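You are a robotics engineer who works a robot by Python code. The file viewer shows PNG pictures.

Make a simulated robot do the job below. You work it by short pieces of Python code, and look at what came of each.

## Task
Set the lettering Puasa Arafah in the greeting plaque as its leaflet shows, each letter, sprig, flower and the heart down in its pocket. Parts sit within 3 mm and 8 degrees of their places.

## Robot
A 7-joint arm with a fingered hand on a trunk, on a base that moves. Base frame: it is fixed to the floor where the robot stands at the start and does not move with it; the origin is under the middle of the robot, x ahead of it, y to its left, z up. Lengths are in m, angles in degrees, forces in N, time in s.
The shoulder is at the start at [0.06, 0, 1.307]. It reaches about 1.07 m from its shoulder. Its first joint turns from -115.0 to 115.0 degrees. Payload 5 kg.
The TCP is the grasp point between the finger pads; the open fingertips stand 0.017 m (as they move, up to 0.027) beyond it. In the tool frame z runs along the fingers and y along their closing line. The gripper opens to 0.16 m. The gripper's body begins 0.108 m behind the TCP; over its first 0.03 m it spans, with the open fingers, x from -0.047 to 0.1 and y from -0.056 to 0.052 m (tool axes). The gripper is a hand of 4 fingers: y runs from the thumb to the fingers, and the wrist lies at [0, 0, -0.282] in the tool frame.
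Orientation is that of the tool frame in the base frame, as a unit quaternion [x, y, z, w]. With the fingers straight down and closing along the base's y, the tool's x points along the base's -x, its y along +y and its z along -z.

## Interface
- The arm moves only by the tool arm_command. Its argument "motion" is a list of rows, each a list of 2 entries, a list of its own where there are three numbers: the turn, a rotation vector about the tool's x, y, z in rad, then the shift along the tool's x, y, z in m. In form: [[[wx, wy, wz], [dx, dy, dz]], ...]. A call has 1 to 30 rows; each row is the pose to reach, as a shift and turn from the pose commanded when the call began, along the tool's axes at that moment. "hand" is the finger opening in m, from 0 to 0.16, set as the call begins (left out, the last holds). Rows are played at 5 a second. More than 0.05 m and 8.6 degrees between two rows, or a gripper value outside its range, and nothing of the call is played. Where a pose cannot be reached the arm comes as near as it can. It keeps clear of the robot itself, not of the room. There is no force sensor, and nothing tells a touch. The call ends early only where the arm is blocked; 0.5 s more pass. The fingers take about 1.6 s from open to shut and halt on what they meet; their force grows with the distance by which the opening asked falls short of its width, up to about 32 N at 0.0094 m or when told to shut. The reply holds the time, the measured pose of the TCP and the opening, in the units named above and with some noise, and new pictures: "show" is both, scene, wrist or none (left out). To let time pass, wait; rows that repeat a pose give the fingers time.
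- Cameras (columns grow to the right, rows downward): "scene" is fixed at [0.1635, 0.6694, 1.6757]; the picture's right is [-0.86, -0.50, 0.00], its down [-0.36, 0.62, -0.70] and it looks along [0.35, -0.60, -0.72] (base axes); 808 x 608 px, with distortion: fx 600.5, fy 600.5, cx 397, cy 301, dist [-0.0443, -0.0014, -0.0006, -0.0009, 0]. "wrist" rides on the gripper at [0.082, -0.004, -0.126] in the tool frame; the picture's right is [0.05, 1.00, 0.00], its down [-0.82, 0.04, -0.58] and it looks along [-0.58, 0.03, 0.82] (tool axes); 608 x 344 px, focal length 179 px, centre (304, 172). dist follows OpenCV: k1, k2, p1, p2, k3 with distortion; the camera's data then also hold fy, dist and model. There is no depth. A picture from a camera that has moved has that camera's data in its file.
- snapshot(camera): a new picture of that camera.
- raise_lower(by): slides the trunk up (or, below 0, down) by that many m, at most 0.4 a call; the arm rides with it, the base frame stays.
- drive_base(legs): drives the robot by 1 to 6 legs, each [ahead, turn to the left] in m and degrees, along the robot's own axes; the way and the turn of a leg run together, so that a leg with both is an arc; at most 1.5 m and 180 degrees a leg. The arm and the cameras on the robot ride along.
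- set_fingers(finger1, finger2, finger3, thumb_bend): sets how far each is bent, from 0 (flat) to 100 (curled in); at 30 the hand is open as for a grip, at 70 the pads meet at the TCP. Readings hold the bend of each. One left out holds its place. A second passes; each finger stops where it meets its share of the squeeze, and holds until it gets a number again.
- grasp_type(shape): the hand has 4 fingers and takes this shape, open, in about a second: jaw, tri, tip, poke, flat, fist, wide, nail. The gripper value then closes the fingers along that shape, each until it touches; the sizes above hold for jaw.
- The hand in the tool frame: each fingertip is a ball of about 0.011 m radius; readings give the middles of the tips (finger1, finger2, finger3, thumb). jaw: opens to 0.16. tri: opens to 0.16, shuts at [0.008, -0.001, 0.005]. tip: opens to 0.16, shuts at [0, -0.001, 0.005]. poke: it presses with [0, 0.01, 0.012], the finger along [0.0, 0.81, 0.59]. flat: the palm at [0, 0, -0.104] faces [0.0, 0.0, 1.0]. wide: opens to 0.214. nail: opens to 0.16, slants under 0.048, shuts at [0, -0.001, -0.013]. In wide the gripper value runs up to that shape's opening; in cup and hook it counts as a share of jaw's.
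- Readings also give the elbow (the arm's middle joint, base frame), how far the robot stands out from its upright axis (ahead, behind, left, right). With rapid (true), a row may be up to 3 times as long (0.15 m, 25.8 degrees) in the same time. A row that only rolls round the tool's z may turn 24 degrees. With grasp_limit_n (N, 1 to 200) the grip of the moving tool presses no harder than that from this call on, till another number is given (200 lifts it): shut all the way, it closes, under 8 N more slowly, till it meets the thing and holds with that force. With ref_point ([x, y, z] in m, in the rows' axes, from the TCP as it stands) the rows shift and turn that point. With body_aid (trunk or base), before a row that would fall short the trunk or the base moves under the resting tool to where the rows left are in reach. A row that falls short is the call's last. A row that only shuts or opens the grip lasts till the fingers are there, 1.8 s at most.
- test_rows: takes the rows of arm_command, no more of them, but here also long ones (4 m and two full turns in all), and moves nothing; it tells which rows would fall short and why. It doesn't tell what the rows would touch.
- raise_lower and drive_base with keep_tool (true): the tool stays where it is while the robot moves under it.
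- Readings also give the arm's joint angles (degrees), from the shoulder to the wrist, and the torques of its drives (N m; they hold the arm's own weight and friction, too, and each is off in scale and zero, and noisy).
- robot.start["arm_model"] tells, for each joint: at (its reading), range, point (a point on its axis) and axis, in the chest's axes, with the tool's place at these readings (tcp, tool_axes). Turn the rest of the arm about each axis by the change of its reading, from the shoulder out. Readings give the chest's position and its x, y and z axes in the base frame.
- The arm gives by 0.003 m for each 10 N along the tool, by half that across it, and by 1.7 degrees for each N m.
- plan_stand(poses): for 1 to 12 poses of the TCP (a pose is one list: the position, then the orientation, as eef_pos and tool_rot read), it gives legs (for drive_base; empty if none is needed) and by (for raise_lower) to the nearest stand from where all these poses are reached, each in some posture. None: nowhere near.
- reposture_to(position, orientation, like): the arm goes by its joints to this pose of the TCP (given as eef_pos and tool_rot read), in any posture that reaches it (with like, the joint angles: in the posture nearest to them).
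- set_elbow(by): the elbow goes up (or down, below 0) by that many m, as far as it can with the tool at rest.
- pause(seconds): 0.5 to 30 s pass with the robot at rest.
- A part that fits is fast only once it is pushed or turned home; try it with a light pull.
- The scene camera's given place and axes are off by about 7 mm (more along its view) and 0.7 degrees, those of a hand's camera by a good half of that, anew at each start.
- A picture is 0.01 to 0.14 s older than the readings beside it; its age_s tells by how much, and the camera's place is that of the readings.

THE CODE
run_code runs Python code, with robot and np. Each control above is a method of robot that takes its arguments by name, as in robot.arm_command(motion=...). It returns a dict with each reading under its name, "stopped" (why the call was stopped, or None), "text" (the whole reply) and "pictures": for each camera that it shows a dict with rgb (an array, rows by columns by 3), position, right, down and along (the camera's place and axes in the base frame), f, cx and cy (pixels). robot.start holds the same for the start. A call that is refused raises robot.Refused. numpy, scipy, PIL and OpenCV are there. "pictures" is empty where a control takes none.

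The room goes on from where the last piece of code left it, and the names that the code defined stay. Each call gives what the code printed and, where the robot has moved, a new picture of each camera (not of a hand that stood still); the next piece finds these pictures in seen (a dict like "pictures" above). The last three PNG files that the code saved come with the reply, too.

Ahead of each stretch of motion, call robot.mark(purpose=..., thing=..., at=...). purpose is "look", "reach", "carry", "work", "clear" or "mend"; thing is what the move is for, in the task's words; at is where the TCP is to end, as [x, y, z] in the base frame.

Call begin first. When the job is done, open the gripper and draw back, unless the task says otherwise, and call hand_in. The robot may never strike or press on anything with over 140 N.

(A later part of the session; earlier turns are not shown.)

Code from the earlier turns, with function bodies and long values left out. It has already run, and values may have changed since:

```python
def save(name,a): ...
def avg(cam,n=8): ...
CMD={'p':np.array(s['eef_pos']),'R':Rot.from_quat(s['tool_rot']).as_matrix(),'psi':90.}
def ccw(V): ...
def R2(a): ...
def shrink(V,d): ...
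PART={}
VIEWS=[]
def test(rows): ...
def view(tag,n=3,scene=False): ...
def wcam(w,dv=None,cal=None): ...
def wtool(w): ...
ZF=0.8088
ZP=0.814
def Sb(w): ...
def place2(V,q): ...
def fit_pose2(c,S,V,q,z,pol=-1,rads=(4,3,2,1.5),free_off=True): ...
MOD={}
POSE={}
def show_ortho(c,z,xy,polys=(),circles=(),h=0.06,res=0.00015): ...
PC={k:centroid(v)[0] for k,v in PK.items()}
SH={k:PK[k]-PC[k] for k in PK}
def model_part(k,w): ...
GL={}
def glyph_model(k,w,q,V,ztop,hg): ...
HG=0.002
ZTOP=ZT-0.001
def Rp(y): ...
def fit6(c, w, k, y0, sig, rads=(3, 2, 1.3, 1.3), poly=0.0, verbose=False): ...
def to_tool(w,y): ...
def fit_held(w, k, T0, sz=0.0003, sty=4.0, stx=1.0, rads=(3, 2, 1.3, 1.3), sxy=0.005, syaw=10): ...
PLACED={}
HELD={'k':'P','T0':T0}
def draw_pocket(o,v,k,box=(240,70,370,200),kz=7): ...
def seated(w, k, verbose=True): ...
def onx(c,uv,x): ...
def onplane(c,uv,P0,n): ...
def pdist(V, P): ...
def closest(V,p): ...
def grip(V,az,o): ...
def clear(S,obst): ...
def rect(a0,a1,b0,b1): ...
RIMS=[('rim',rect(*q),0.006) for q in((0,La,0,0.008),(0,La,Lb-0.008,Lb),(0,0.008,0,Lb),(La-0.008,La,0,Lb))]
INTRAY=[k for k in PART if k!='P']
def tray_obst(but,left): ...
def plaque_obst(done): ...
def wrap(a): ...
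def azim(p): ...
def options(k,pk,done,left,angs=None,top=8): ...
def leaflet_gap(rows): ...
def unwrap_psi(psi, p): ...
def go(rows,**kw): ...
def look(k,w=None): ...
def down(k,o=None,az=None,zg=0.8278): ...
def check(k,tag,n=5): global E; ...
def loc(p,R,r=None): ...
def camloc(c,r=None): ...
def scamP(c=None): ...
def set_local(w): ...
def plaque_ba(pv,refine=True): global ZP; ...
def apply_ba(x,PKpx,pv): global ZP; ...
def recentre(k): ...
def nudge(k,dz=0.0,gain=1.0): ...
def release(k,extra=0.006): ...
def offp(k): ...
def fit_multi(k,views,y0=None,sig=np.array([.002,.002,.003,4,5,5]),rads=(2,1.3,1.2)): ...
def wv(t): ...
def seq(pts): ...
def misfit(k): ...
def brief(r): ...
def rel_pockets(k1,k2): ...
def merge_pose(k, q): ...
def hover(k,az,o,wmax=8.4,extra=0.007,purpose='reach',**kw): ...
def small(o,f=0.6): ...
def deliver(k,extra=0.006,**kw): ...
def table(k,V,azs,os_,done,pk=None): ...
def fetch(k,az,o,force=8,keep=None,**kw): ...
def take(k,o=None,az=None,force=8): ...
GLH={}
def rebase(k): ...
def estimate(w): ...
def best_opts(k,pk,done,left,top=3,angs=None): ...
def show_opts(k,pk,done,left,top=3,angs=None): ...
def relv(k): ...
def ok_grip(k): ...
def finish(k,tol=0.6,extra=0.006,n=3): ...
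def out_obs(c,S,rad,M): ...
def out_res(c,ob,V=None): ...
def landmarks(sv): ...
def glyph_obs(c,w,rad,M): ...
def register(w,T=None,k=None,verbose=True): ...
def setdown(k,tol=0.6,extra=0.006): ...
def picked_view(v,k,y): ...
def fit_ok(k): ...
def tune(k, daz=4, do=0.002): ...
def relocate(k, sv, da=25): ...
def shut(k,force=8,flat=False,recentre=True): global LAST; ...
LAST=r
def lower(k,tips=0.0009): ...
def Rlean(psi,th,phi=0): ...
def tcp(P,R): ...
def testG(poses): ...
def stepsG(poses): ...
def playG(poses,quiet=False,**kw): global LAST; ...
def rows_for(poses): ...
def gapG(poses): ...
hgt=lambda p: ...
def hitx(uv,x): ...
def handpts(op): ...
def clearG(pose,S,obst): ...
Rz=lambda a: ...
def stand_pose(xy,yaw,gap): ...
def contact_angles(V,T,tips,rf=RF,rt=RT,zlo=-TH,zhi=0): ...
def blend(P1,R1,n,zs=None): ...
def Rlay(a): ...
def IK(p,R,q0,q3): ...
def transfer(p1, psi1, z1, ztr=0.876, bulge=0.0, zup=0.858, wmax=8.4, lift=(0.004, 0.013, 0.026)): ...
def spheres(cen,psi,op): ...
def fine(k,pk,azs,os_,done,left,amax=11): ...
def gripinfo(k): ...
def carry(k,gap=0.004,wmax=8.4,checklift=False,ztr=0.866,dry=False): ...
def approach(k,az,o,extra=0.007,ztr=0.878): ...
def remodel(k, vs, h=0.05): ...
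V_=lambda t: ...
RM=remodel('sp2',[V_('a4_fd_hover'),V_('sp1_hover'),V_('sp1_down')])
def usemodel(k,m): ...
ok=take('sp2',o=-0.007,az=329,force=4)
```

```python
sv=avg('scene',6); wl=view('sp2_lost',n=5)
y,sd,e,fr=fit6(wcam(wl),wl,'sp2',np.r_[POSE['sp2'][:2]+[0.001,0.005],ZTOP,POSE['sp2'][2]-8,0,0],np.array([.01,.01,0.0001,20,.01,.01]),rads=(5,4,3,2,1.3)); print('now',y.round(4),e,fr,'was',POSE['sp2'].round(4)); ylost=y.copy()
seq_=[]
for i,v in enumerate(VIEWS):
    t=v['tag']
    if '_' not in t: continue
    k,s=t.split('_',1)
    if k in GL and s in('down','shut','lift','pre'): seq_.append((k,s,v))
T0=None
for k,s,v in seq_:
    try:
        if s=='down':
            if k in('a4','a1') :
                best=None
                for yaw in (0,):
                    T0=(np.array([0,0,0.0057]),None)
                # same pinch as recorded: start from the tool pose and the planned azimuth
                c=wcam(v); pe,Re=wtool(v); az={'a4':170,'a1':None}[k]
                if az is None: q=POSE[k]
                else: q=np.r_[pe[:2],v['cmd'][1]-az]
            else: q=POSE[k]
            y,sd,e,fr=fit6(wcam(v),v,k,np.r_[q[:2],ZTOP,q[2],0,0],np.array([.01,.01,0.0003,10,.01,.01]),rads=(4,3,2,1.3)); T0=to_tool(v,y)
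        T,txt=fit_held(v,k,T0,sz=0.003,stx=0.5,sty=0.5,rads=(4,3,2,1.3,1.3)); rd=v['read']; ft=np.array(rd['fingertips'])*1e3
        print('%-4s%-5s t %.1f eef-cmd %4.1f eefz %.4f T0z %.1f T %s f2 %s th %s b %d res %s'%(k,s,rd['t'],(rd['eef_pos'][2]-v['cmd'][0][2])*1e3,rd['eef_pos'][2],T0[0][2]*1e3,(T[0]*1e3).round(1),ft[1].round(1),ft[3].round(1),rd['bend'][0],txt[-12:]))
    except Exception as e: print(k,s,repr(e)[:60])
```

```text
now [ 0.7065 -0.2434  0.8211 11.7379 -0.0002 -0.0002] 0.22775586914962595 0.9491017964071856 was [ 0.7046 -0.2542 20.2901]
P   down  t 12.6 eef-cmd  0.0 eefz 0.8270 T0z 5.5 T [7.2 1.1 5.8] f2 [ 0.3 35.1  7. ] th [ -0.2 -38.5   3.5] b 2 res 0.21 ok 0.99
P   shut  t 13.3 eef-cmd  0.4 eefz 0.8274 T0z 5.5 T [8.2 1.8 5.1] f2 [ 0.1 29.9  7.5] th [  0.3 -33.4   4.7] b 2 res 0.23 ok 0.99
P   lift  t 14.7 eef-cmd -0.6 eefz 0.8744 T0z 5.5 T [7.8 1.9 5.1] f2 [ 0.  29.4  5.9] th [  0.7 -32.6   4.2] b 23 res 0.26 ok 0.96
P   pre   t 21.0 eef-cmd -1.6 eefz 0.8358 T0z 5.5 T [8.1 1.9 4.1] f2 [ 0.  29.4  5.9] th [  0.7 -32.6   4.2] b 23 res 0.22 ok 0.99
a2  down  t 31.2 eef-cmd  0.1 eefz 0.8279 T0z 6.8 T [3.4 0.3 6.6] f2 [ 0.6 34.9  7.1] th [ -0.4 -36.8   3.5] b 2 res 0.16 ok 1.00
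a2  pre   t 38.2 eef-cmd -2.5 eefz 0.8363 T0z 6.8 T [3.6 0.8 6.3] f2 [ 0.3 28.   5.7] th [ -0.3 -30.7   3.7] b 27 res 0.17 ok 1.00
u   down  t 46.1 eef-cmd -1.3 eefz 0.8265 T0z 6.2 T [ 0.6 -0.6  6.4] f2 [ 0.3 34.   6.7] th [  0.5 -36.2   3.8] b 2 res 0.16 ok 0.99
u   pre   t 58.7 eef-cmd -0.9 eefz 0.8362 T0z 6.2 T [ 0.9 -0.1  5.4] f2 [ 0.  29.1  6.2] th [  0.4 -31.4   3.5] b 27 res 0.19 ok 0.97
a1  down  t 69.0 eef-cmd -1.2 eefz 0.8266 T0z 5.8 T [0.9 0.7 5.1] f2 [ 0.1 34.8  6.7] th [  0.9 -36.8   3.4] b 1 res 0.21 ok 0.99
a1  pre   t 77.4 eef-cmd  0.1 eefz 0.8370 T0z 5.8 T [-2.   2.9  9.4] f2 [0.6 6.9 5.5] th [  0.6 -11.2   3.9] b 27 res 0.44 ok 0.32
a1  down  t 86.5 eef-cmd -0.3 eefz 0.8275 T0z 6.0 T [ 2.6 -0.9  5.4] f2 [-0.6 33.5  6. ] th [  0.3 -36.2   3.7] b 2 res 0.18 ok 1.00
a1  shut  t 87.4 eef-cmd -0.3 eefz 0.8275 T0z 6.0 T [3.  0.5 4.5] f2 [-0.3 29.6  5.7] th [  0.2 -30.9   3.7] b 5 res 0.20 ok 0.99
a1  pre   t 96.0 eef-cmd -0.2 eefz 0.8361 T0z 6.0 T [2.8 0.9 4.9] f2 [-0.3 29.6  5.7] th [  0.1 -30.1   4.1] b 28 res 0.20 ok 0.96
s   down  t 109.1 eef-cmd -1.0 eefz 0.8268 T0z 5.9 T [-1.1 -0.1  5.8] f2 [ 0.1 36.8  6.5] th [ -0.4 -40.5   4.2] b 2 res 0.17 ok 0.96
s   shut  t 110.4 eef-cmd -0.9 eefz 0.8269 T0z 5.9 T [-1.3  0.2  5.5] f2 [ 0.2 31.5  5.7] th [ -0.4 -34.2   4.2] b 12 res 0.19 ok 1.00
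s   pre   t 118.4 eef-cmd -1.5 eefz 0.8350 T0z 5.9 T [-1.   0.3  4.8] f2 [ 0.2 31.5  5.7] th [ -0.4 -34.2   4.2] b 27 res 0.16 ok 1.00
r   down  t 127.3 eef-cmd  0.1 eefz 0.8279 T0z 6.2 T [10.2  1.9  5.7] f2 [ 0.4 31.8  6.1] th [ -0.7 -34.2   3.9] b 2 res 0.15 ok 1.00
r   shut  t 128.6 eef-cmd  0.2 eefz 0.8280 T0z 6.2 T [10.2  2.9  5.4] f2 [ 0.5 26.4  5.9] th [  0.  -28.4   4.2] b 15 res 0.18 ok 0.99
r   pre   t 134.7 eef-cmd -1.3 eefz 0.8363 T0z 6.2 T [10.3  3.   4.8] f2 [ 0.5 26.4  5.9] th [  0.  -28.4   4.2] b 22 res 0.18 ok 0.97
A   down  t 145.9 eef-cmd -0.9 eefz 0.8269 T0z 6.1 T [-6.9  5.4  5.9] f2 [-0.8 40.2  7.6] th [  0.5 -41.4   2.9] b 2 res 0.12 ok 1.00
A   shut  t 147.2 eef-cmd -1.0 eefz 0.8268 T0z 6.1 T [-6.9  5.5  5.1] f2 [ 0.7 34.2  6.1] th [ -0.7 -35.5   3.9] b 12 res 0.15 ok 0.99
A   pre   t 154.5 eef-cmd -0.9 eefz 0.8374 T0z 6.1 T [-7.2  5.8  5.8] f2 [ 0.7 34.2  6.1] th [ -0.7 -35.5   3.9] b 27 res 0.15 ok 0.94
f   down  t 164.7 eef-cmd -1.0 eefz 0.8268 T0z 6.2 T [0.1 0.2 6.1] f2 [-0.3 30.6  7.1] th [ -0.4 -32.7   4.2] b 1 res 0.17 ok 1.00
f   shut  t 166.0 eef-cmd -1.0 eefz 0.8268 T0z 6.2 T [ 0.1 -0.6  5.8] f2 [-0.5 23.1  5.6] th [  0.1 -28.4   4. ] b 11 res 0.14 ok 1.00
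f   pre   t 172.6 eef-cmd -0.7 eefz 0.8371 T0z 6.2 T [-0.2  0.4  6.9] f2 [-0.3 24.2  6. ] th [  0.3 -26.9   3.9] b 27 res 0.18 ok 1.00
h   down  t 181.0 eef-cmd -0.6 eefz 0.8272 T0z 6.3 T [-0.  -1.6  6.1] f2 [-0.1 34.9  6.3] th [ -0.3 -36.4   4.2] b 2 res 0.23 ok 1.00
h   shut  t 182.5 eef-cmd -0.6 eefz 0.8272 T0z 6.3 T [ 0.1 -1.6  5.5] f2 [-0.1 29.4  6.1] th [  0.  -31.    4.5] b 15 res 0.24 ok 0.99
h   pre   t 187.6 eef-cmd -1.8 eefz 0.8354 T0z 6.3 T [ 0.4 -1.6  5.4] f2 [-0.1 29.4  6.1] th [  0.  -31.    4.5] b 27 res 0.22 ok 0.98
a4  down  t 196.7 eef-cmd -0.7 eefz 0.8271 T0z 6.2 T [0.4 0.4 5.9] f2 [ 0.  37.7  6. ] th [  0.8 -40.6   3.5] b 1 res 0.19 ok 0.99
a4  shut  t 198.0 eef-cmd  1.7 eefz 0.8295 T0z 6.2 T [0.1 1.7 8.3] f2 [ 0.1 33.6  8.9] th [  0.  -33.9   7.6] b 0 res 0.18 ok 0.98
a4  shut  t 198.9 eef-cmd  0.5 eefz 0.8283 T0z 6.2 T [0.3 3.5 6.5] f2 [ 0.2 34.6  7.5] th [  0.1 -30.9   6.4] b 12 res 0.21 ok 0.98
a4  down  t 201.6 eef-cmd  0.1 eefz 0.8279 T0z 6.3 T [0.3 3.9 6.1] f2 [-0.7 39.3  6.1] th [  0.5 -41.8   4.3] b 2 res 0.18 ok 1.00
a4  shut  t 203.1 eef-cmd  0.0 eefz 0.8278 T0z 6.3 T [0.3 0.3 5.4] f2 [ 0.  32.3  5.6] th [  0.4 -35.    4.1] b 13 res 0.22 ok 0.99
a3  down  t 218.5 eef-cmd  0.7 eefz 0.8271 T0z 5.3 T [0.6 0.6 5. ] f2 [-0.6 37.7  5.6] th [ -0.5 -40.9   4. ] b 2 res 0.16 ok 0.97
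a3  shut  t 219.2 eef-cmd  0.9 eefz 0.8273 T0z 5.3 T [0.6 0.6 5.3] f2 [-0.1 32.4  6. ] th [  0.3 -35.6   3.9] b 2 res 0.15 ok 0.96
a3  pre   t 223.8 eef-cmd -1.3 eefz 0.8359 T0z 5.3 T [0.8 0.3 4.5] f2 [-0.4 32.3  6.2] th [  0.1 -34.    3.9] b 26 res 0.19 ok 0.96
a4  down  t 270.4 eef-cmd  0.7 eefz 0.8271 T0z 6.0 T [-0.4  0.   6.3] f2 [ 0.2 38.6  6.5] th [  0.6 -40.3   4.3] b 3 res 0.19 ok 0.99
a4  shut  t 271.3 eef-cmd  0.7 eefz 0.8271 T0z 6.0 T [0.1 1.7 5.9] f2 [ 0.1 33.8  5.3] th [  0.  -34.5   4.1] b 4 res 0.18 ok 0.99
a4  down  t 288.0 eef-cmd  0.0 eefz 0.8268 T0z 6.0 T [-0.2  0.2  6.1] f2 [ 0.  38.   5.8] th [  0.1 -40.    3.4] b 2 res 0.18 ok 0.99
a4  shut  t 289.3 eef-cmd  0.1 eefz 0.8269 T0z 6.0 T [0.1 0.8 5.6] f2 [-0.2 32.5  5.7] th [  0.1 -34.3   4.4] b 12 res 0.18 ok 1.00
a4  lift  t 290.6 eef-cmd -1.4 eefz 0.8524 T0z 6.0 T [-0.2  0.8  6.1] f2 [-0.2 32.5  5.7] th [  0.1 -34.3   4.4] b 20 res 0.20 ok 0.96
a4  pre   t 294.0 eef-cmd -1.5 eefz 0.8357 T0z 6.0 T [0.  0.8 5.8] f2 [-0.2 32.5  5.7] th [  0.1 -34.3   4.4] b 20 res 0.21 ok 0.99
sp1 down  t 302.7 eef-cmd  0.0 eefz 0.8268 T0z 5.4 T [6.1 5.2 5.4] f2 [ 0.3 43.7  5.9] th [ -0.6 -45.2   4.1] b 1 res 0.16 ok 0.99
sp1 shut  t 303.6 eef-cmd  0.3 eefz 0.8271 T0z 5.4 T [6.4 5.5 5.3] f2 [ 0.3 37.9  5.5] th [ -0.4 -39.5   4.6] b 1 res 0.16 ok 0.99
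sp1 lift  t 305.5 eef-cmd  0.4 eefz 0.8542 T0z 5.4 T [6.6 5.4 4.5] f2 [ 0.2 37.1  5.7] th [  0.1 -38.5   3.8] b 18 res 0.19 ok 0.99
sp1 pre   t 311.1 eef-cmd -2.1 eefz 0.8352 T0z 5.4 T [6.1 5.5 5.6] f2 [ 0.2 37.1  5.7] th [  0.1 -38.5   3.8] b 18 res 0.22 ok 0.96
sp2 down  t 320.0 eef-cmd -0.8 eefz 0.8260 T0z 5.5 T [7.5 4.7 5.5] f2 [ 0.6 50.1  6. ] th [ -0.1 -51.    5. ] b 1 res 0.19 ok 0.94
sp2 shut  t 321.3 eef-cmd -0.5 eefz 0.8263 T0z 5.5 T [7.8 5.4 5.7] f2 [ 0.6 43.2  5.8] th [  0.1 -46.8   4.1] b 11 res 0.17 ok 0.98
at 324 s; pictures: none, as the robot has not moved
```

```python
POSE['sp2']=ylost[[0,1,3]].copy(); PART['sp2']=POSE['sp2'].copy(); SP2=(MOD['sp2'].copy(),GL['sp2'],POSE['sp2'].copy())
q,off,e,fr=fit_pose2(wcam(wl),Sb(wl),shrink(SH['sp3'],0.0003),PART['sp3'],ZTOP,rads=(3,2,1.5,1.5)); print(q,PART['sp3'],off,e,fr)
fine('sp3','sp3',(162,165,168,345),np.arange(-0.018,0.019,0.003),list(PLACED),INTRAY,amax=8.5)
fine('sp2','sp2',(246,248,250),np.arange(0.014,0.025,0.002),list(PLACED),[k for k in INTRAY if k!='sp3'],amax=8.5)
c=wcam(wl); o=show_ortho(c,ZF+0.0057,PART['sp3'][:2],[(V,(0,0,255)) for n,V,h in RIMS]+[(place2(SH['sp3'],PART['sp3']),(255,0,0))],h=0.07,res=0.0002); save('a.png',o)
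```

```text
[  0.73797026  -0.38784574 155.48639968] [  0.73834462  -0.38747167 155.66362446] 0.00035171589894637416 0.2456464841073504 0.9661016949152542
sp3 sp3 az 162 o-18 ang  8 w27 m16/12 psi 317>162 4rim 5A 21rim 50
sp3 sp3 az 162 o-15 ang  8 w27 m19/15 psi 317>162 3rim 5A 22rim 50
sp3 sp3 az 162 o-12 ang  8 w27 m22/18 psi 317>162 2rim 5A 23rim 50
sp3 sp3 az 162 o-9 ang  8 w27 m23/21 psi 317>162 1rim 6A 25rim 50
sp3 sp3 az 162 o-6 ang  8 w27 m20/21 psi 317>162 0rim 6A 26rim 50
sp3 sp3 az 162 o-3 ang  8 w27 m17/18 psi 317>162 -1rim 6A 27rim 50
sp3 sp3 az 162 o-0 ang  8 w27 m14/15 psi 317>162 -2rim 6A 28rim 50
sp3 sp3 az 162 o+3 ang  8 w27 m11/12 psi 317>162 -3rim 7A 30rim 50
sp3 sp3 az 162 o+6 ang  8 w27 m8/9 psi 317>162 -4rim 7A 31rim 50
sp3 sp3 az 162 o+9 ang  8 w27 m5/6 psi 317>162 -5rim 8r 32rim 50
sp3 sp3 az 162 o+12 ang  8 w27 m2/3 psi 317>162 -5rim 7r 33rim 50
sp3 sp3 az 165 o-18 ang  2 w26 m17/10 psi 320>165 3rim 5A 25rim 50
sp3 sp3 az 165 o-15 ang  2 w27 m20/13 psi 320>165 3rim 5A 26rim 50
sp3 sp3 az 165 o-12 ang  2 w27 m23/16 psi 320>165 2rim 5A 27rim 50
sp3 sp3 az 165 o-9 ang  2 w27 m21/19 psi 320>165 1rim 6A 28rim 50
sp3 sp3 az 165 o-6 ang  2 w27 m18/22 psi 320>165 -0rim 6A 30rim 50
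sp3 sp3 az 165 o-3 ang  2 w27 m15/20 psi 320>165 -2rim 6A 31rim 50
sp3 sp3 az 165 o-0 ang  2 w27 m12/17 psi 320>165 -3rim 6A 32rim 50
sp3 sp3 az 165 o+3 ang  2 w27 m9/14 psi 320>165 -3rim 7A 33rim 50
sp3 sp3 az 165 o+6 ang  2 w27 m6/11 psi 320>165 -4rim 7A 35rim 50
sp3 sp3 az 165 o+9 ang  2 w27 m3/8 psi 320>165 -5rim 8A 36rim 50
sp3 sp3 az 165 o+12 ang  2 w27 m0/5 psi 320>165 -5rim 8r 37rim 50
sp3 sp3 az 168 o-18 ang  5 w27 m19/9 psi 323>168 3rim 5A 28rim 50
sp3 sp3 az 168 o-15 ang  5 w27 m22/12 psi 323>168 2rim 5A 29rim 50
sp3 sp3 az 168 o-12 ang  5 w27 m23/15 psi 323>168 1rim 5A 31rim 50
sp3 sp3 az 168 o-9 ang  5 w27 m20/18 psi 323>168 0rim 5A 32rim 50
sp3 sp3 az 168 o-6 ang  5 w27 m17/21 psi 323>168 -1rim 6A 33rim 50
sp3 sp3 az 168 o-3 ang  5 w27 m14/21 psi 323>168 -2rim 6A 35rim 50
sp3 sp3 az 168 o-0 ang  5 w27 m11/18 psi 323>168 -3rim 6A 36rim 50
sp3 sp3 az 168 o+3 ang  5 w27 m8/15 psi 323>168 -4rim 6A 37rim 50
sp3 sp3 az 168 o+6 ang  5 w27 m5/12 psi 323>168 -4rim 7A 38rim 50
sp3 sp3 az 168 o+9 ang  5 w27 m2/9 psi 323>168 -5rim 7A 40rim 50
sp3 sp3 az 168 o+12 ang  2 w27 m0/6 psi 323>168 -5rim 8r 41rim 50
sp3 sp3 az 345 o-12 ang  2 w27 m5/0 psi 140>345 -5rim 7r 24sp2 -3A
sp3 sp3 az 345 o-9 ang  2 w27 m8/3 psi 140>345 -5rim 7A 27sp2 -3A
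sp3 sp3 az 345 o-6 ang  2 w27 m11/6 psi 140>345 -5rim 6A 30sp2 -3A
sp3 sp3 az 345 o-3 ang  2 w27 m14/9 psi 140>345 -5rim 6A 32sp2 -2A
sp3 sp3 az 345 o-0 ang  2 w27 m17/12 psi 140>345 -4rim 6A 35sp2 -1r
sp3 sp3 az 345 o+3 ang  2 w27 m20/15 psi 140>345 -3rim 5A 37sp2 -1r
sp3 sp3 az 345 o+6 ang  2 w27 m22/18 psi 140>345 -3rim 5A 40sp2 -1r
sp3 sp3 az 345 o+9 ang  2 w27 m19/21 psi 140>345 -2rim 5A 43sp2 -1r
sp3 sp3 az 345 o+12 ang  2 w27 m16/23 psi 140>345 -1rim 5A 46sp2 -0r
sp3 sp3 az 345 o+15 ang  2 w27 m13/20 psi 140>345 0rim 5A 49sp2 -0A
sp3 sp3 az 345 o+18 ang  2 w26 m10/17 psi 140>345 1rim 5A 50 -2A
sp2 sp2 az 246 o+14 ang  7 w27 m15/20 psi 257>246 41flb -1h 38rim 50
sp2 sp2 az 246 o+16 ang  7 w27 m13/18 psi 257>246 42flb -0h 36rim 50
sp2 sp2 az 246 o+18 ang  7 w27 m11/16 psi 257>246 43flb 1h 34rim 50
sp2 sp2 az 246 o+20 ang  7 w27 m9/14 psi 257>246 44flb 2h 32rim 50
sp2 sp2 az 246 o+22 ang  7 w27 m7/12 psi 257>246 45flb 4h 30rim 50
sp2 sp2 az 246 o+24 ang  7 w27 m5/10 psi 257>246 47flb 5h 28rim 50
sp2 sp2 az 248 o+14 ang  4 w27 m14/21 psi 259>248 40flb -2h 35rim 50
sp2 sp2 az 248 o+16 ang  4 w27 m12/19 psi 259>248 41flb -1h 33rim 50
sp2 sp2 az 248 o+18 ang  4 w27 m10/17 psi 259>248 42flb 1h 31rim 50
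sp2 sp2 az 248 o+20 ang  4 w27 m8/15 psi 259>248 43flb 2h 29rim 50
sp2 sp2 az 248 o+22 ang  4 w27 m6/13 psi 259>248 45flb 3h 27rim 50
sp2 sp2 az 248 o+24 ang  4 w26 m4/11 psi 259>248 46flb 4h 25rim 50
sp2 sp2 az 250 o+14 ang  1 w27 m14/22 psi 261>250 39flb -2h 31rim 50
sp2 sp2 az 250 o+16 ang  1 w27 m12/20 psi 261>250 40flb -1h 29rim 50
sp2 sp2 az 250 o+18 ang  1 w27 m10/18 psi 261>250 41flb -0h 27rim 50
sp2 sp2 az 250 o+20 ang  1 w27 m8/16 psi 261>250 43flb 1h 25rim 50
sp2 sp2 az 250 o+22 ang  1 w26 m6/14 psi 261>250 44flb 2h 24rim 50
sp2 sp2 az 250 o+24 ang  1 w26 m4/12 psi 261>250 45flb 4h 22rim 50
at 324 s; pictures: a.png
```

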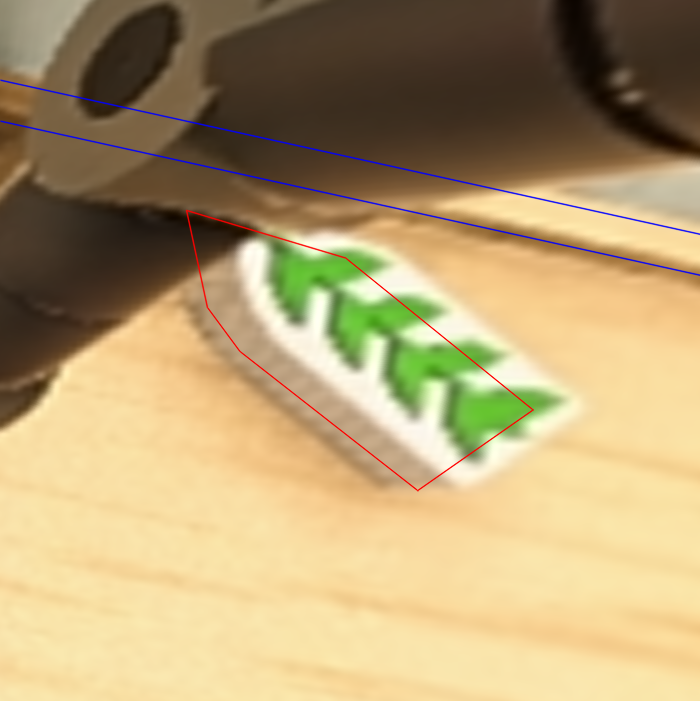

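```python
PART['sp3']=q.copy()
w=approach('sp3',165,-0.014,extra=0.0065)
fine('sp3','sp3',(164,165,166),np.arange(-0.016,-0.009,0.002),list(PLACED),INTRAY,amax=9)
o=show_ortho(wcam(w),ZF+0.0057,PART['sp3'][:2],[(V,(0,0,255)) for n,V,h in RIMS],h=0.06,res=0.0002); save('b.png',o)
```

```text
rows 8 leaflet gap 0.109 every row is in reach psi 349 -> 320
t 326.9 stopped None pos [0.7287, -0.3984, 0.8714] open 0.0322 q [29.1, 79.9, -8.7, 22.1, -19.6, 93.9, -21.0] bend [1.0, 62.0, 2.0, 62.0]
sp3 pose [  0.7383  -0.3874 155.097 ] vs scene mm [0.3 0.4] clearance 0.35 res 0.16 0.11 n 6
  normals [  60.  165. -173.  -55.  -28.  -14.] len [27.2 47.5 32.9 19.  10.6 46. ]
  grip ang 1.8 skew 0.7 w 26.4 m [21.1 14.4] open 33.1 clear (np.float64(0.0022958304291756312), 'rim') spare (np.float64(0.025384280185864777), 'rim')
fit ok True
sp1 off mm [ 0.19 -0.36] top 7.48 yaw 0.21 tilt [-0.4  0.3] sd [0.16 0.07 0.29 0.38 0.71 0.93] [249, 247]
sp3 sp3 az 164 o-16 ang  4 w26 m19/13 psi 319>164 3rim 5A 23rim 50
sp3 sp3 az 164 o-14 ang  4 w26 m21/15 psi 319>164 3rim 5A 24rim 50
sp3 sp3 az 164 o-12 ang  4 w26 m23/17 psi 319>164 2rim 5A 25rim 50
sp3 sp3 az 164 o-10 ang  4 w26 m23/19 psi 319>164 2rim 6A 26rim 50
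sp3 sp3 az 165 o-16 ang  2 w26 m19/12 psi 320>165 3rim 5A 25rim 50
sp3 sp3 az 165 o-14 ang  2 w26 m21/14 psi 320>165 2rim 5A 25rim 50
sp3 sp3 az 165 o-12 ang  2 w26 m23/16 psi 320>165 2rim 5A 26rim 50
sp3 sp3 az 165 o-10 ang  2 w26 m22/18 psi 320>165 1rim 6A 27rim 50
sp3 sp3 az 166 o-16 ang  1 w26 m20/12 psi 321>166 3rim 5A 26rim 50
sp3 sp3 az 166 o-14 ang  1 w26 m22/14 psi 321>166 2rim 5A 27rim 50
sp3 sp3 az 166 o-12 ang  1 w26 m24/16 psi 321>166 2rim 5A 27rim 50
sp3 sp3 az 166 o-10 ang  1 w26 m22/18 psi 321>166 1rim 5A 28rim 50
at 327 s; pictures: scene, wrist, a.png, b.png
```

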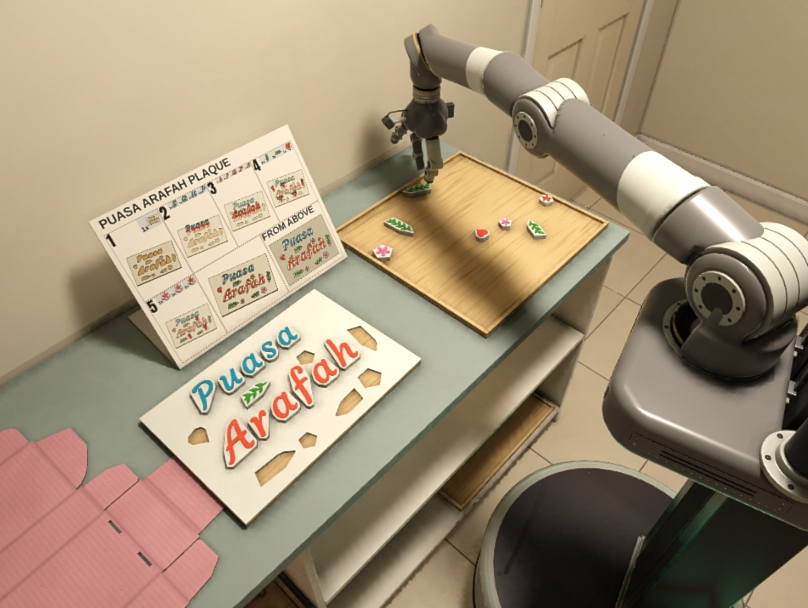

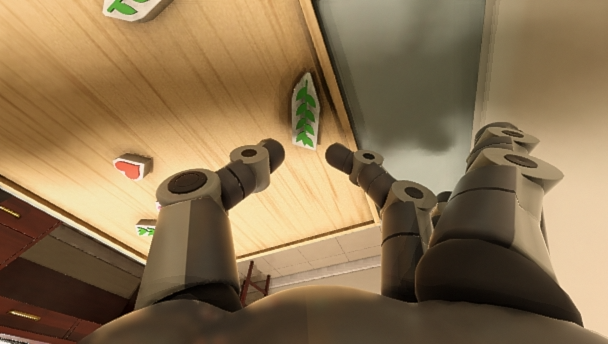

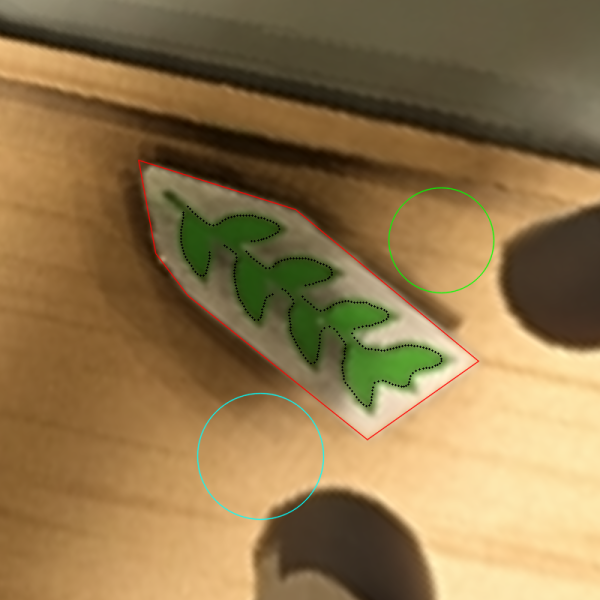

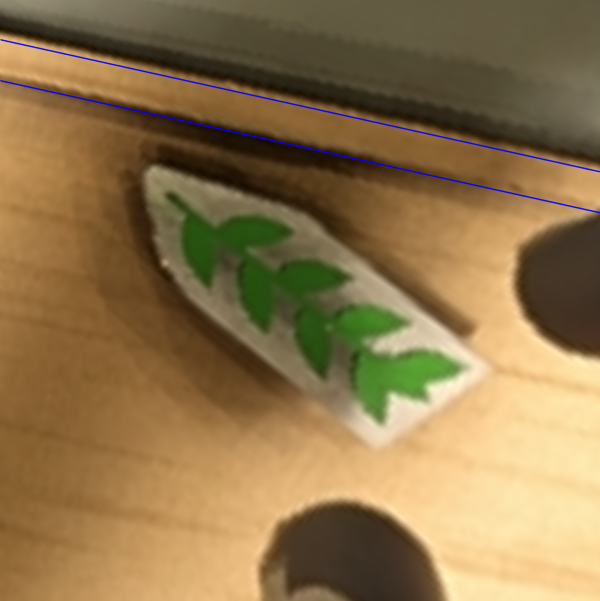

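```python
g=grip(ccw(MOD['sp3']),165.5,-0.013); c1=POSE['sp3'][:2]+R2(POSE['sp3'][2])@g['cen']
print(test([[*c1,z,320.6] for z in (0.863,0.85,0.84,0.832,0.8268)]))
print(LAST['text'])
```

```text
every row is in reach
t: 326.9
eef_pos: [0.7287, -0.3984, 0.8714]
tool_rot: [0.905, 0.426, -0.002, -0.002]
opening: 0.0322
shape: tip
bend: [1.0, 62.0, 2.0, 62.0]
fingertips: [[0.0304, 0.1249, -0.0157], [-0.0002, 0.0268, 0.0067], [-0.0299, 0.125, -0.0158], [-0.0011, -0.0291, 0.0042]]
joint angles: [29.1, 79.9, -8.7, 22.1, -19.6, 93.9, -21.0]
joint torques: [-0.57, -37.44, -0.12, -12.92, 0.24, 0.02, 0.33]
elbow: [0.3963, -0.1932, 1.1966]
joints allow a turn about the tool's z of: [200.0, -150.0]
trunk travel left (down, up): [-0.776, 0.214]
robot x, y, heading: [0.0019, -0.0003, -0.1]
stands out: [0.864, 0.302, 0.345, 0.519]
chest position: [0.0005, -0.0004, 1.1658]
chest axes: [[1.0, 0.0, -0.0001], [0.0, 1.0, 0.0001], [0.0001, -0.0001, 1.0]]
at 327 s; pictures: scene, wrist
```

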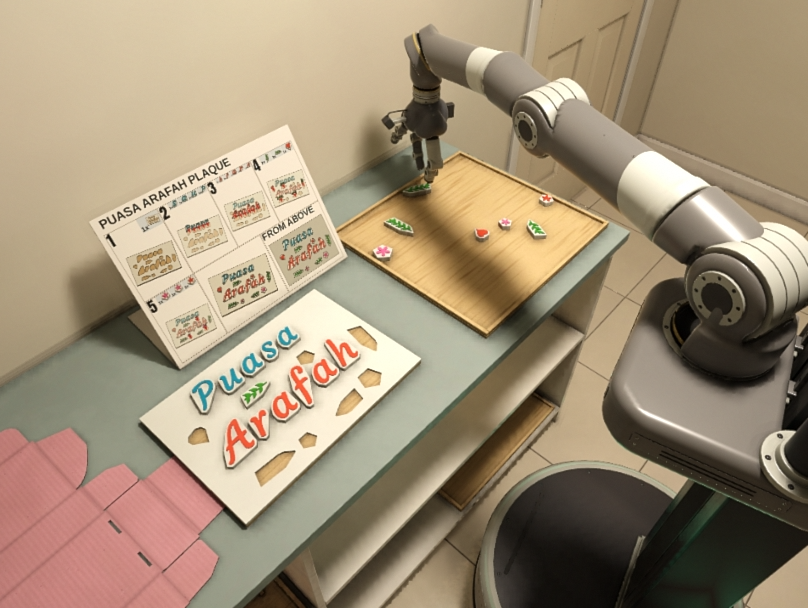

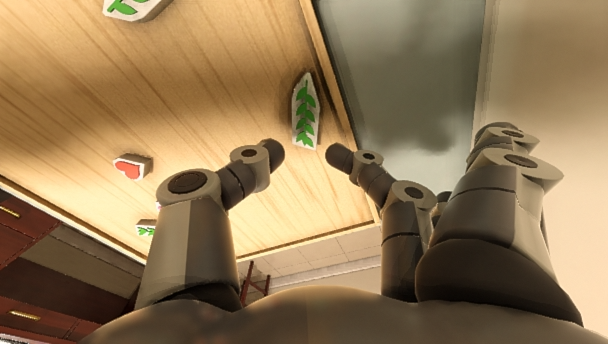

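```python
down.__defaults__=(None,None,0.8274)
ok=take('sp3',o=-0.013,az=165.5,force=6); print(ok, LAST['eef_pos'],LAST['bend'])
if ok: gripinfo('sp3')
```

```text
grip ang 0.9 w 26.4 m [22.3 15.2]
t 328.3 stopped None pos [0.7305, -0.3982, 0.8272] open 0.0322 q [29.3, 85.4, -8.4, 17.6, -19.1, 92.5, -20.1] bend [1.0, 62.0, 2.0, 62.0]
  at grip in tool mm [12.73 -0.13  6.05] yaw 104.71 tilt(x,y) [-0.07 -0.24] moved mm [ 0.45 -0.58 -0.02] 0.31 res 0.26 0.98
  pinch now: ang 1.3 skew 0.4 m [22.5 15.6], off-centre 0.0 mm
t 329.6 stopped None pos [0.7305, -0.3982, 0.8273] open 0.0226 q [29.3, 85.4, -8.4, 17.6, -19.1, 92.5, -20.1] bend [12.0, 65.0, 13.0, 64.0]
  shut: width 26.4 reads 0.0226 tips [-0.0003, 0.0212, 0.0067] [-0.0004, -0.0245, 0.0039] 
   d mm [ 0.2  -0.5  -0.32] deg [-0.97  0.13  0.1 ] sd [0.15 0.05 0.27 0.68 0.43 0.1 ] res 0.23 ok 0.99
True [0.7305, -0.3982, 0.8273] [12.0, 65.0, 13.0, 64.0]
d mm [ 1.13 -0.51 -2.08] deg [-2.02  1.98  0.11] sd [0.31 0.05 0.57 0.81 0.61 0.1 ] res 0.22 ok 0.98 
 ang  7.6 dz -3.5 pen  2.0 m 21.0 | ang  2.1 dz  1.1 pen  2.0 m 14.0
at 330 s; pictures: scene, wrist, b.png
```

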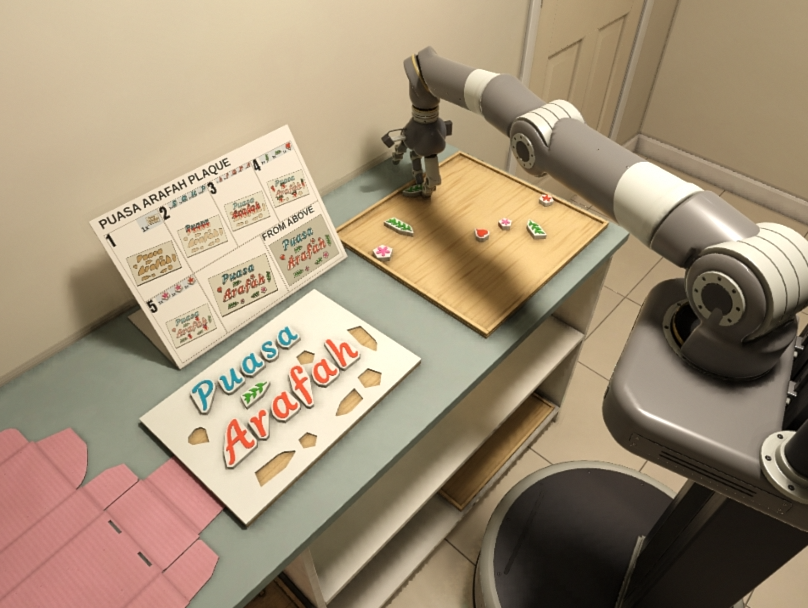

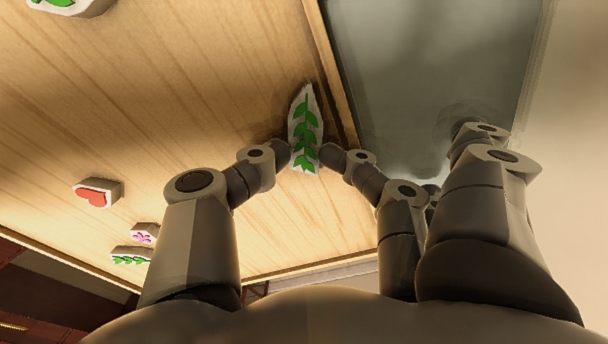

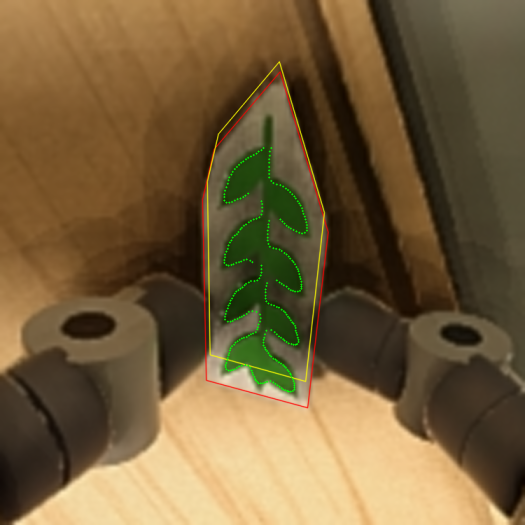

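```python
rebase('sp3'); deliver('sp3',extra=0.005,checklift=True,ztr=0.864)
```

```text
rebased 367 of 327 d mm [ 0.05 -0.54 -0.  ] deg [-0.   -0.    0.14] sd [0.04 0.04 0.01 0.01 0.01 0.1 ] res 0.25 ok 0.98
rows 32 bulge 0 1 leaflet gap 0.067 every row is in reach psi 321 -> 165
  lifted, opening 0.0227 [27.0, 65.0, 23.0, 64.0]
   d mm [ 0.68  0.08 -1.21] deg [-1.52  0.86 -0.11] sd [0.3  0.05 0.55 0.91 0.64 0.1 ] res 0.24 ok 0.96 ang  5.4 dz -2.5 pen  2.1 m 21.5 | ang  4.0 dz  1.7 pen  1.9 m 14.4
t 336.7 stopped None pos [0.5749, 0.3817, 0.8381] open 0.0227 q [-72.8, 74.3, -64.2, 81.3, 46.2, 80.8, 170.2] bend [27.0, 65.0, 23.0, 64.0]
  reg [(78, 0.23), (119, 0.18), (708, 0.32)] tcp-cmd [ 1.14  0.71 -1.42]
  held d mm [ 0.3  -0.07 -0.23] deg [ 0.95 -2.28  0.18] sd [0.14 0.04 0.25 0.63 0.43 0.09] res 0.21 ok 0.99
  off mm [0.7  0.35] yaw 0.28 tilt [ 1.8 -1. ] bottom 4.35 tips 5.61
  off mm [-0.76 -0.65] yaw -0.2 tilt [ 1.7 -1.3] bottom 0.3 tips 1.57
  misfit 0.96
  off mm [-0.19 -0.  ] yaw -0.25 tilt [ 1.8 -1.4] bottom 0.14 tips 1.38
  misfit 0.33
t 339.4 stopped None pos [0.5751, 0.3808, 0.8334] open 0.0331 q [-72.8, 74.7, -64.1, 81.4, 46.8, 80.4, 170.7] bend [27.0, 63.0, 23.0, 62.0]
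  seated? off mm [-0.13 -0.95] top over plaque 10.65 yaw 0.06 tilt [-1.   0.6] sd [0.06 0.25 0.61 0.09 0.57 0.74] 0.19 0.99
at 339 s; pictures: scene, wrist, a.png
```

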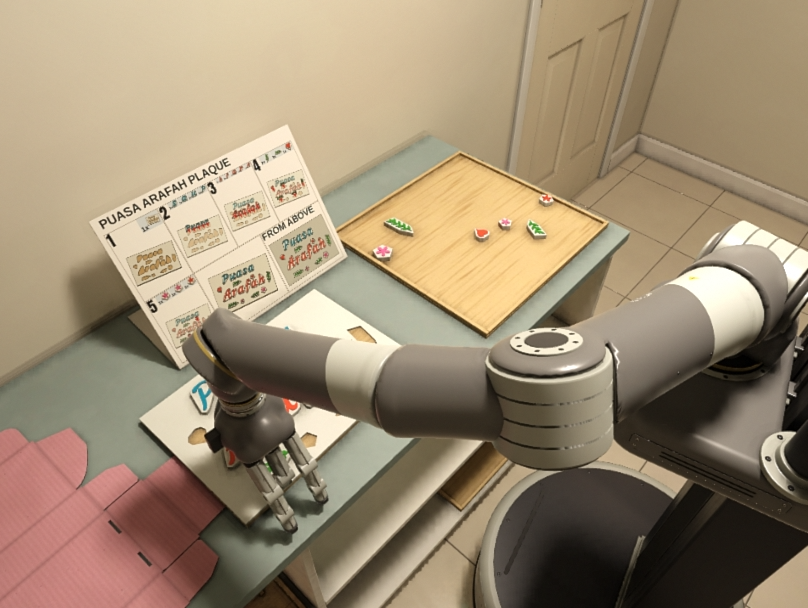

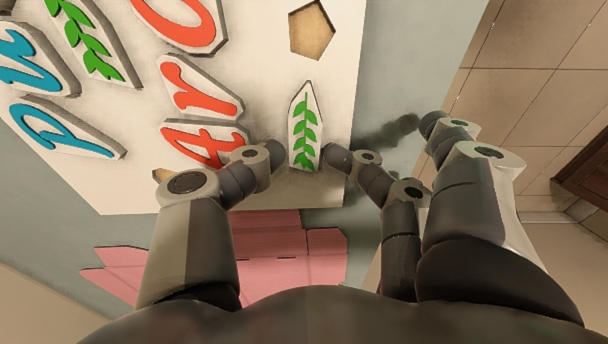

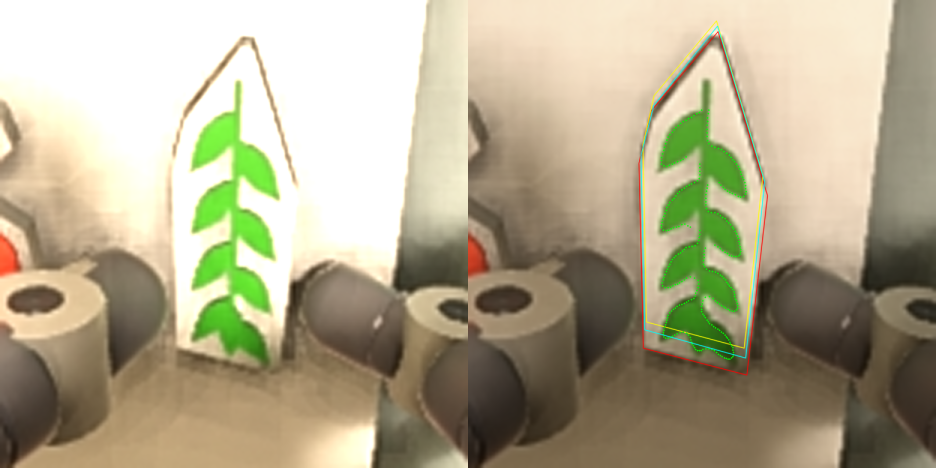

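```python
def seated2(k):
    G=GL[k]; GL[k]=GLH[k]
    try:
        for tag in ('_adj','_set','_rel'):
            vs=[v for v in VIEWS if v['tag']==k+tag]
            if not vs: continue
            w=vs[-1]; y,sd,e,fr=fit6(wcam(w),w,k,np.r_[PC[k],ZP+0.010,HELD.get('sym',0),0,0],np.array([.002,.002,.005,4,5,5]))
            print(tag,((y[:2]-PC[k])*1000).round(2),'top',round((y[2]-ZP)*1000,2),y[3:].round(1),round(e,2))
    finally: GL[k]=G
seated2('sp3')
```

```text
_adj [-0.53 -0.78] top 13.11 [-0.3  0.7 -2.2] 0.18
_set [-1.05 -1.28] top 12.95 [-0.2  0.9 -2.1] 0.21
_rel [0.17 0.04] top 8.24 [-0.  -0.  -3.2] 0.18
at 339 s; pictures: none, as the robot has not moved
```

```python
PLACED['sp3']=np.r_[PC['sp3'],ZP+0.008,0,0,0]
w=approach('sp2',248,0.021,extra=0.007)
HOV=(MOD['sp2'].copy(),GL['sp2'],POSE['sp2'].copy())
```

```text
rows 22 leaflet gap 0.053 every row is in reach psi 165 -> 260
t 344.5 stopped None pos [0.7265, -0.2463, 0.8722] open 0.0321 q [0.3, 67.2, -41.8, 61.2, 20.7, 77.3, 38.3] bend [2.0, 62.0, 1.0, 62.0]
sp2 pose [ 0.7059 -0.2433 11.019 ] vs scene mm [-0.6  0.1] clearance 0.21 res 0.2 0.12 n 6
  normals [ -37.   69.   91. -149. -128. -110.] len [27.4 46.8 34.  19.6 10.  46. ]
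  grip ang 3.1 skew 1.1 w 26.5 m [ 7.6 14.1] open 31.4 clear (np.float64(0.044538500420426716), 'flb') spare (np.float64(0.029713115188884053), 'rim')
fit ok True
sp3 off mm [0.1  0.15] top 7.99 yaw 0.11 tilt [0.9 0.2] sd [0.04 0.05 0.11 0.11 0.3  0.83] [325, 327]
at 345 s; pictures: scene, wrist, a.png
```

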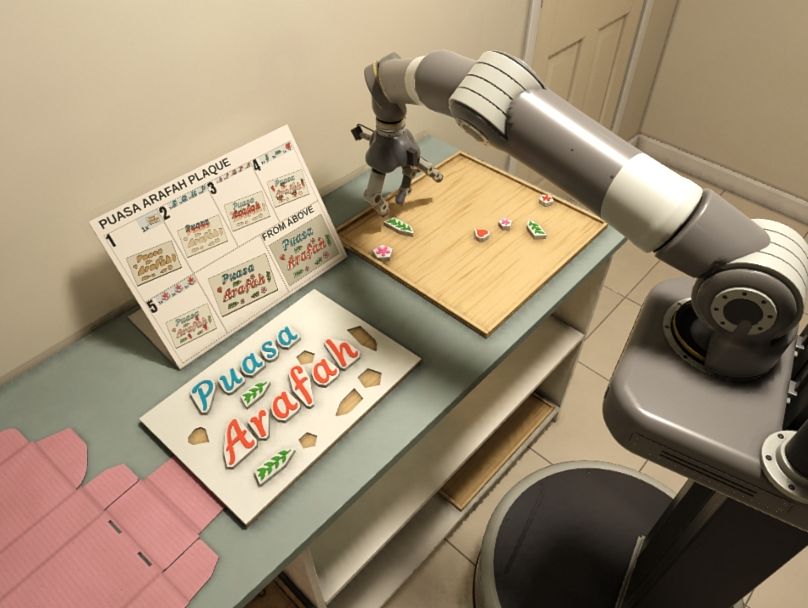

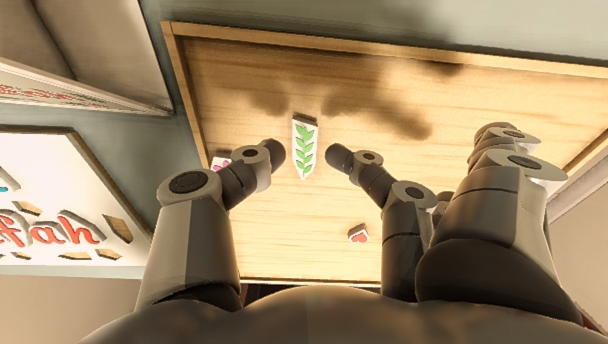

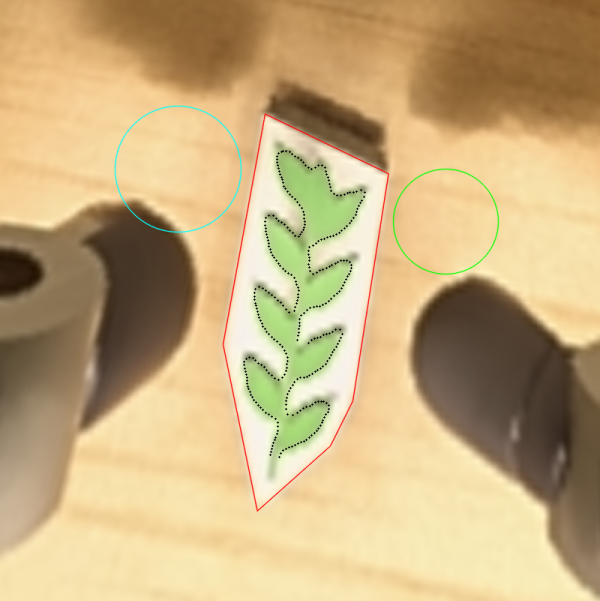

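```python
fine('sp2','sp2',(248,249,250),np.arange(0.019,0.0235,0.001),list(PLACED),INTRAY,amax=8.5)
gs=[leaflet_gap([[*CMD['p'][:2],z,CMD['psi']]]) for z in (0.872,0.85,0.827)]; print(np.round(gs,3)); assert min(gs)>0.008
ok=take('sp2',o=0.021,az=248.7,force=7); print(ok, LAST['eef_pos'],LAST['bend'])
if ok: gripinfo('sp2')
```

```text
sp2 sp2 az 248 o+19 ang  3 w27 m10/16 psi 259>248 43flb 1h 32rim 50
sp2 sp2 az 248 o+20 ang  3 w26 m9/15 psi 259>248 44flb 2h 31rim 50
sp2 sp2 az 248 o+21 ang  3 w26 m8/14 psi 259>248 44flb 2h 30rim 50
sp2 sp2 az 248 o+22 ang  3 w26 m7/13 psi 259>248 45flb 3h 29rim 50
sp2 sp2 az 248 o+23 ang  3 w26 m6/12 psi 259>248 45flb 4h 28rim 50
sp2 sp2 az 249 o+19 ang  1 w27 m9/17 psi 260>249 42flb 1h 30rim 50
sp2 sp2 az 249 o+20 ang  1 w26 m8/16 psi 260>249 43flb 1h 29rim 50
sp2 sp2 az 249 o+21 ang  1 w26 m7/15 psi 260>249 44flb 2h 28rim 50
sp2 sp2 az 249 o+22 ang  1 w26 m6/14 psi 260>249 44flb 3h 27rim 50
sp2 sp2 az 249 o+23 ang  1 w26 m5/13 psi 260>249 45flb 3h 26rim 50
sp2 sp2 az 250 o+19 ang  2 w26 m9/17 psi 261>250 42flb 1h 28rim 50
sp2 sp2 az 250 o+20 ang  2 w26 m8/16 psi 261>250 43flb 1h 27rim 50
sp2 sp2 az 250 o+21 ang  2 w26 m7/15 psi 261>250 43flb 2h 26rim 50
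sp2 sp2 az 250 o+22 ang  2 w26 m6/14 psi 261>250 44flb 2h 25rim 50
sp2 sp2 az 250 o+23 ang  2 w26 m5/13 psi 261>250 45flb 3h 24rim 50
[0.075 0.067 0.06 ]
  grip ang 1.8 w 26.5 m [ 7.3 14.4]
t 345.9 stopped None pos [0.7265, -0.2468, 0.8272] open 0.0321 q [1.1, 70.8, -40.3, 60.4, 23.1, 73.5, 39.3] bend [2.0, 62.0, 1.0, 62.0]
  at grip in tool mm [-20.82  -0.57   6.11] yaw 21.46 tilt(x,y) [-0.09 -0.05] moved mm [ 0.26  0.55 -0.29] 0.19 res 0.15 0.99
  pinch now: ang 2.1 skew 0.6 m [ 7.6 14.5], off-centre -0.9 mm
t 347.2 stopped None pos [0.7264, -0.2469, 0.8269] open 0.0249 q [1.1, 70.8, -40.3, 60.5, 23.2, 73.4, 39.3] bend [14.0, 65.0, 13.0, 64.0]
  shut: width 26.5 reads 0.0249 tips [-0.0004, 0.0216, 0.0051] [-0.0002, -0.0237, 0.0037] 
   d mm [-0.65  0.6  -0.15] deg [0.18 0.57 1.01] sd [0.19 0.05 0.29 0.6  0.2  0.11] res 0.18 ok 1.00
True [0.7264, -0.2469, 0.8269] [14.0, 65.0, 13.0, 64.0]
d mm [ 0.49  0.53 -1.95] deg [0.33 1.37 0.97] sd [0.55 0.06 0.88 0.71 0.43 0.11] res 0.16 ok 1.00 
 ang  2.0 dz -0.8 pen  2.6 m  8.1 | ang  0.6 dz  0.3 pen  1.9 m 15.6
at 347 s; pictures: scene, wrist, b.png
```

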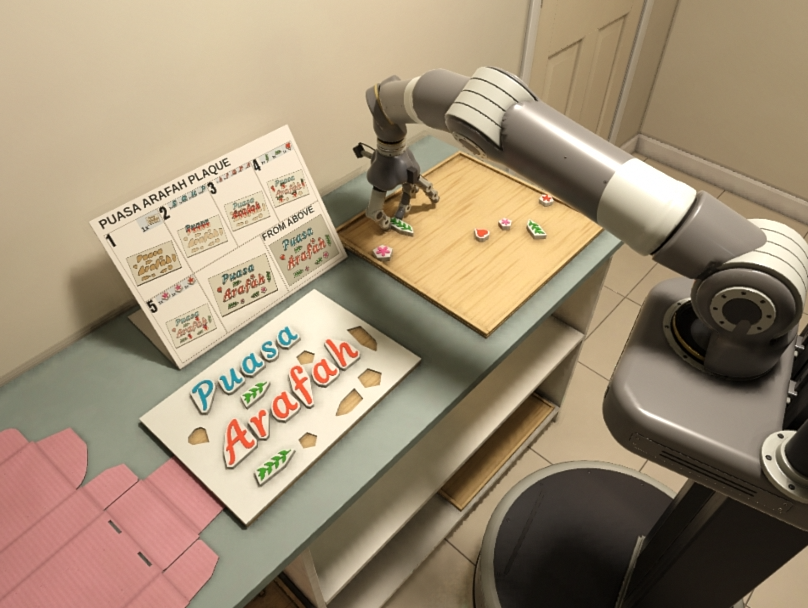

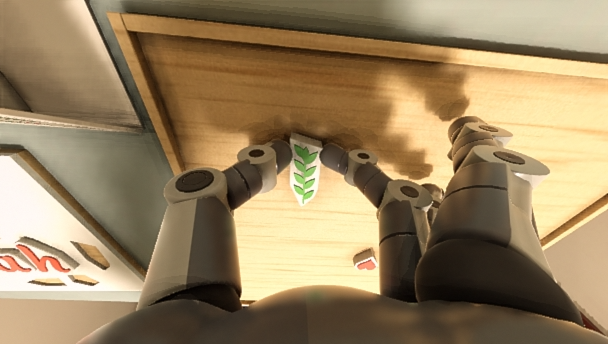

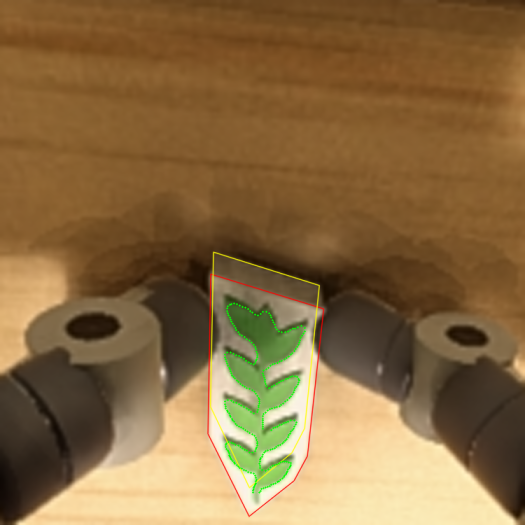

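```python
rebase('sp2'); deliver('sp2',extra=0.004,checklift=True,ztr=0.864,gap=0.005)
if 'sp2' in PLACED: seated2('sp2')
```

```text
rebased 358 of 343 d mm [-0.64  0.59  0.  ] deg [0.   0.   1.04] sd [0.04 0.05 0.01 0.01 0.01 0.11] res 0.21 ok 1.00
rows 20 bulge 0 1 leaflet gap 0.059 every row is in reach psi 260 -> 250
  lifted, opening 0.0249 [27.0, 65.0, 26.0, 64.0]
   d mm [ 1.04 -0.05 -1.81] deg [ 0.    1.66 -0.04] sd [0.56 0.06 0.9  0.71 0.43 0.11] res 0.18 ok 0.99 ang  1.9 dz -0.8 pen  2.6 m  8.0 | ang  1.7 dz  0.6 pen  1.9 m 15.5
t 352.2 stopped None pos [0.618, 0.0642, 0.8381] open 0.0249 q [-39.3, 55.1, -44.4, 99.5, 35.9, 55.7, 66.1] bend [27.0, 65.0, 26.0, 64.0]
  reg [(224, 0.21), (161, 0.33), (1094, 0.32)] tcp-cmd [0.1  0.28 0.25]
  held d mm [-0.03 -0.04  0.1 ] deg [ 0.26  0.68 -0.06] sd [0.19 0.05 0.29 0.54 0.21 0.1 ] res 0.17 ok 0.99
  off mm [-0.51 -0.31] yaw 0.14 tilt [-0.6 -0.6] bottom 4.98 tips 6.46
  off mm [-0.38  0.55] yaw 0.12 tilt [-0.6 -0.6] bottom 0.08 tips 1.58
  misfit 0.54
t 353.8 stopped None pos [0.6186, 0.0656, 0.8318] open 0.0285 q [-39.0, 55.5, -44.0, 99.4, 36.5, 55.3, 66.1] bend [27.0, 63.0, 26.0, 63.0]
  seated? off mm [-0.25  0.2 ] top over plaque 7.47 yaw 0.34 tilt [0.6 0.1] sd [0.52 0.16 0.75 0.11 0.66 0.47] 0.22 1.0
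_set [-1.37  0.94] top 10.89 [ 0.1 -0.4  0. ] 0.16
_rel [-1.7   0.65] top 5.43 [0.3 0.8 1.8] 0.15
at 354 s; pictures: scene, wrist, a.png
```

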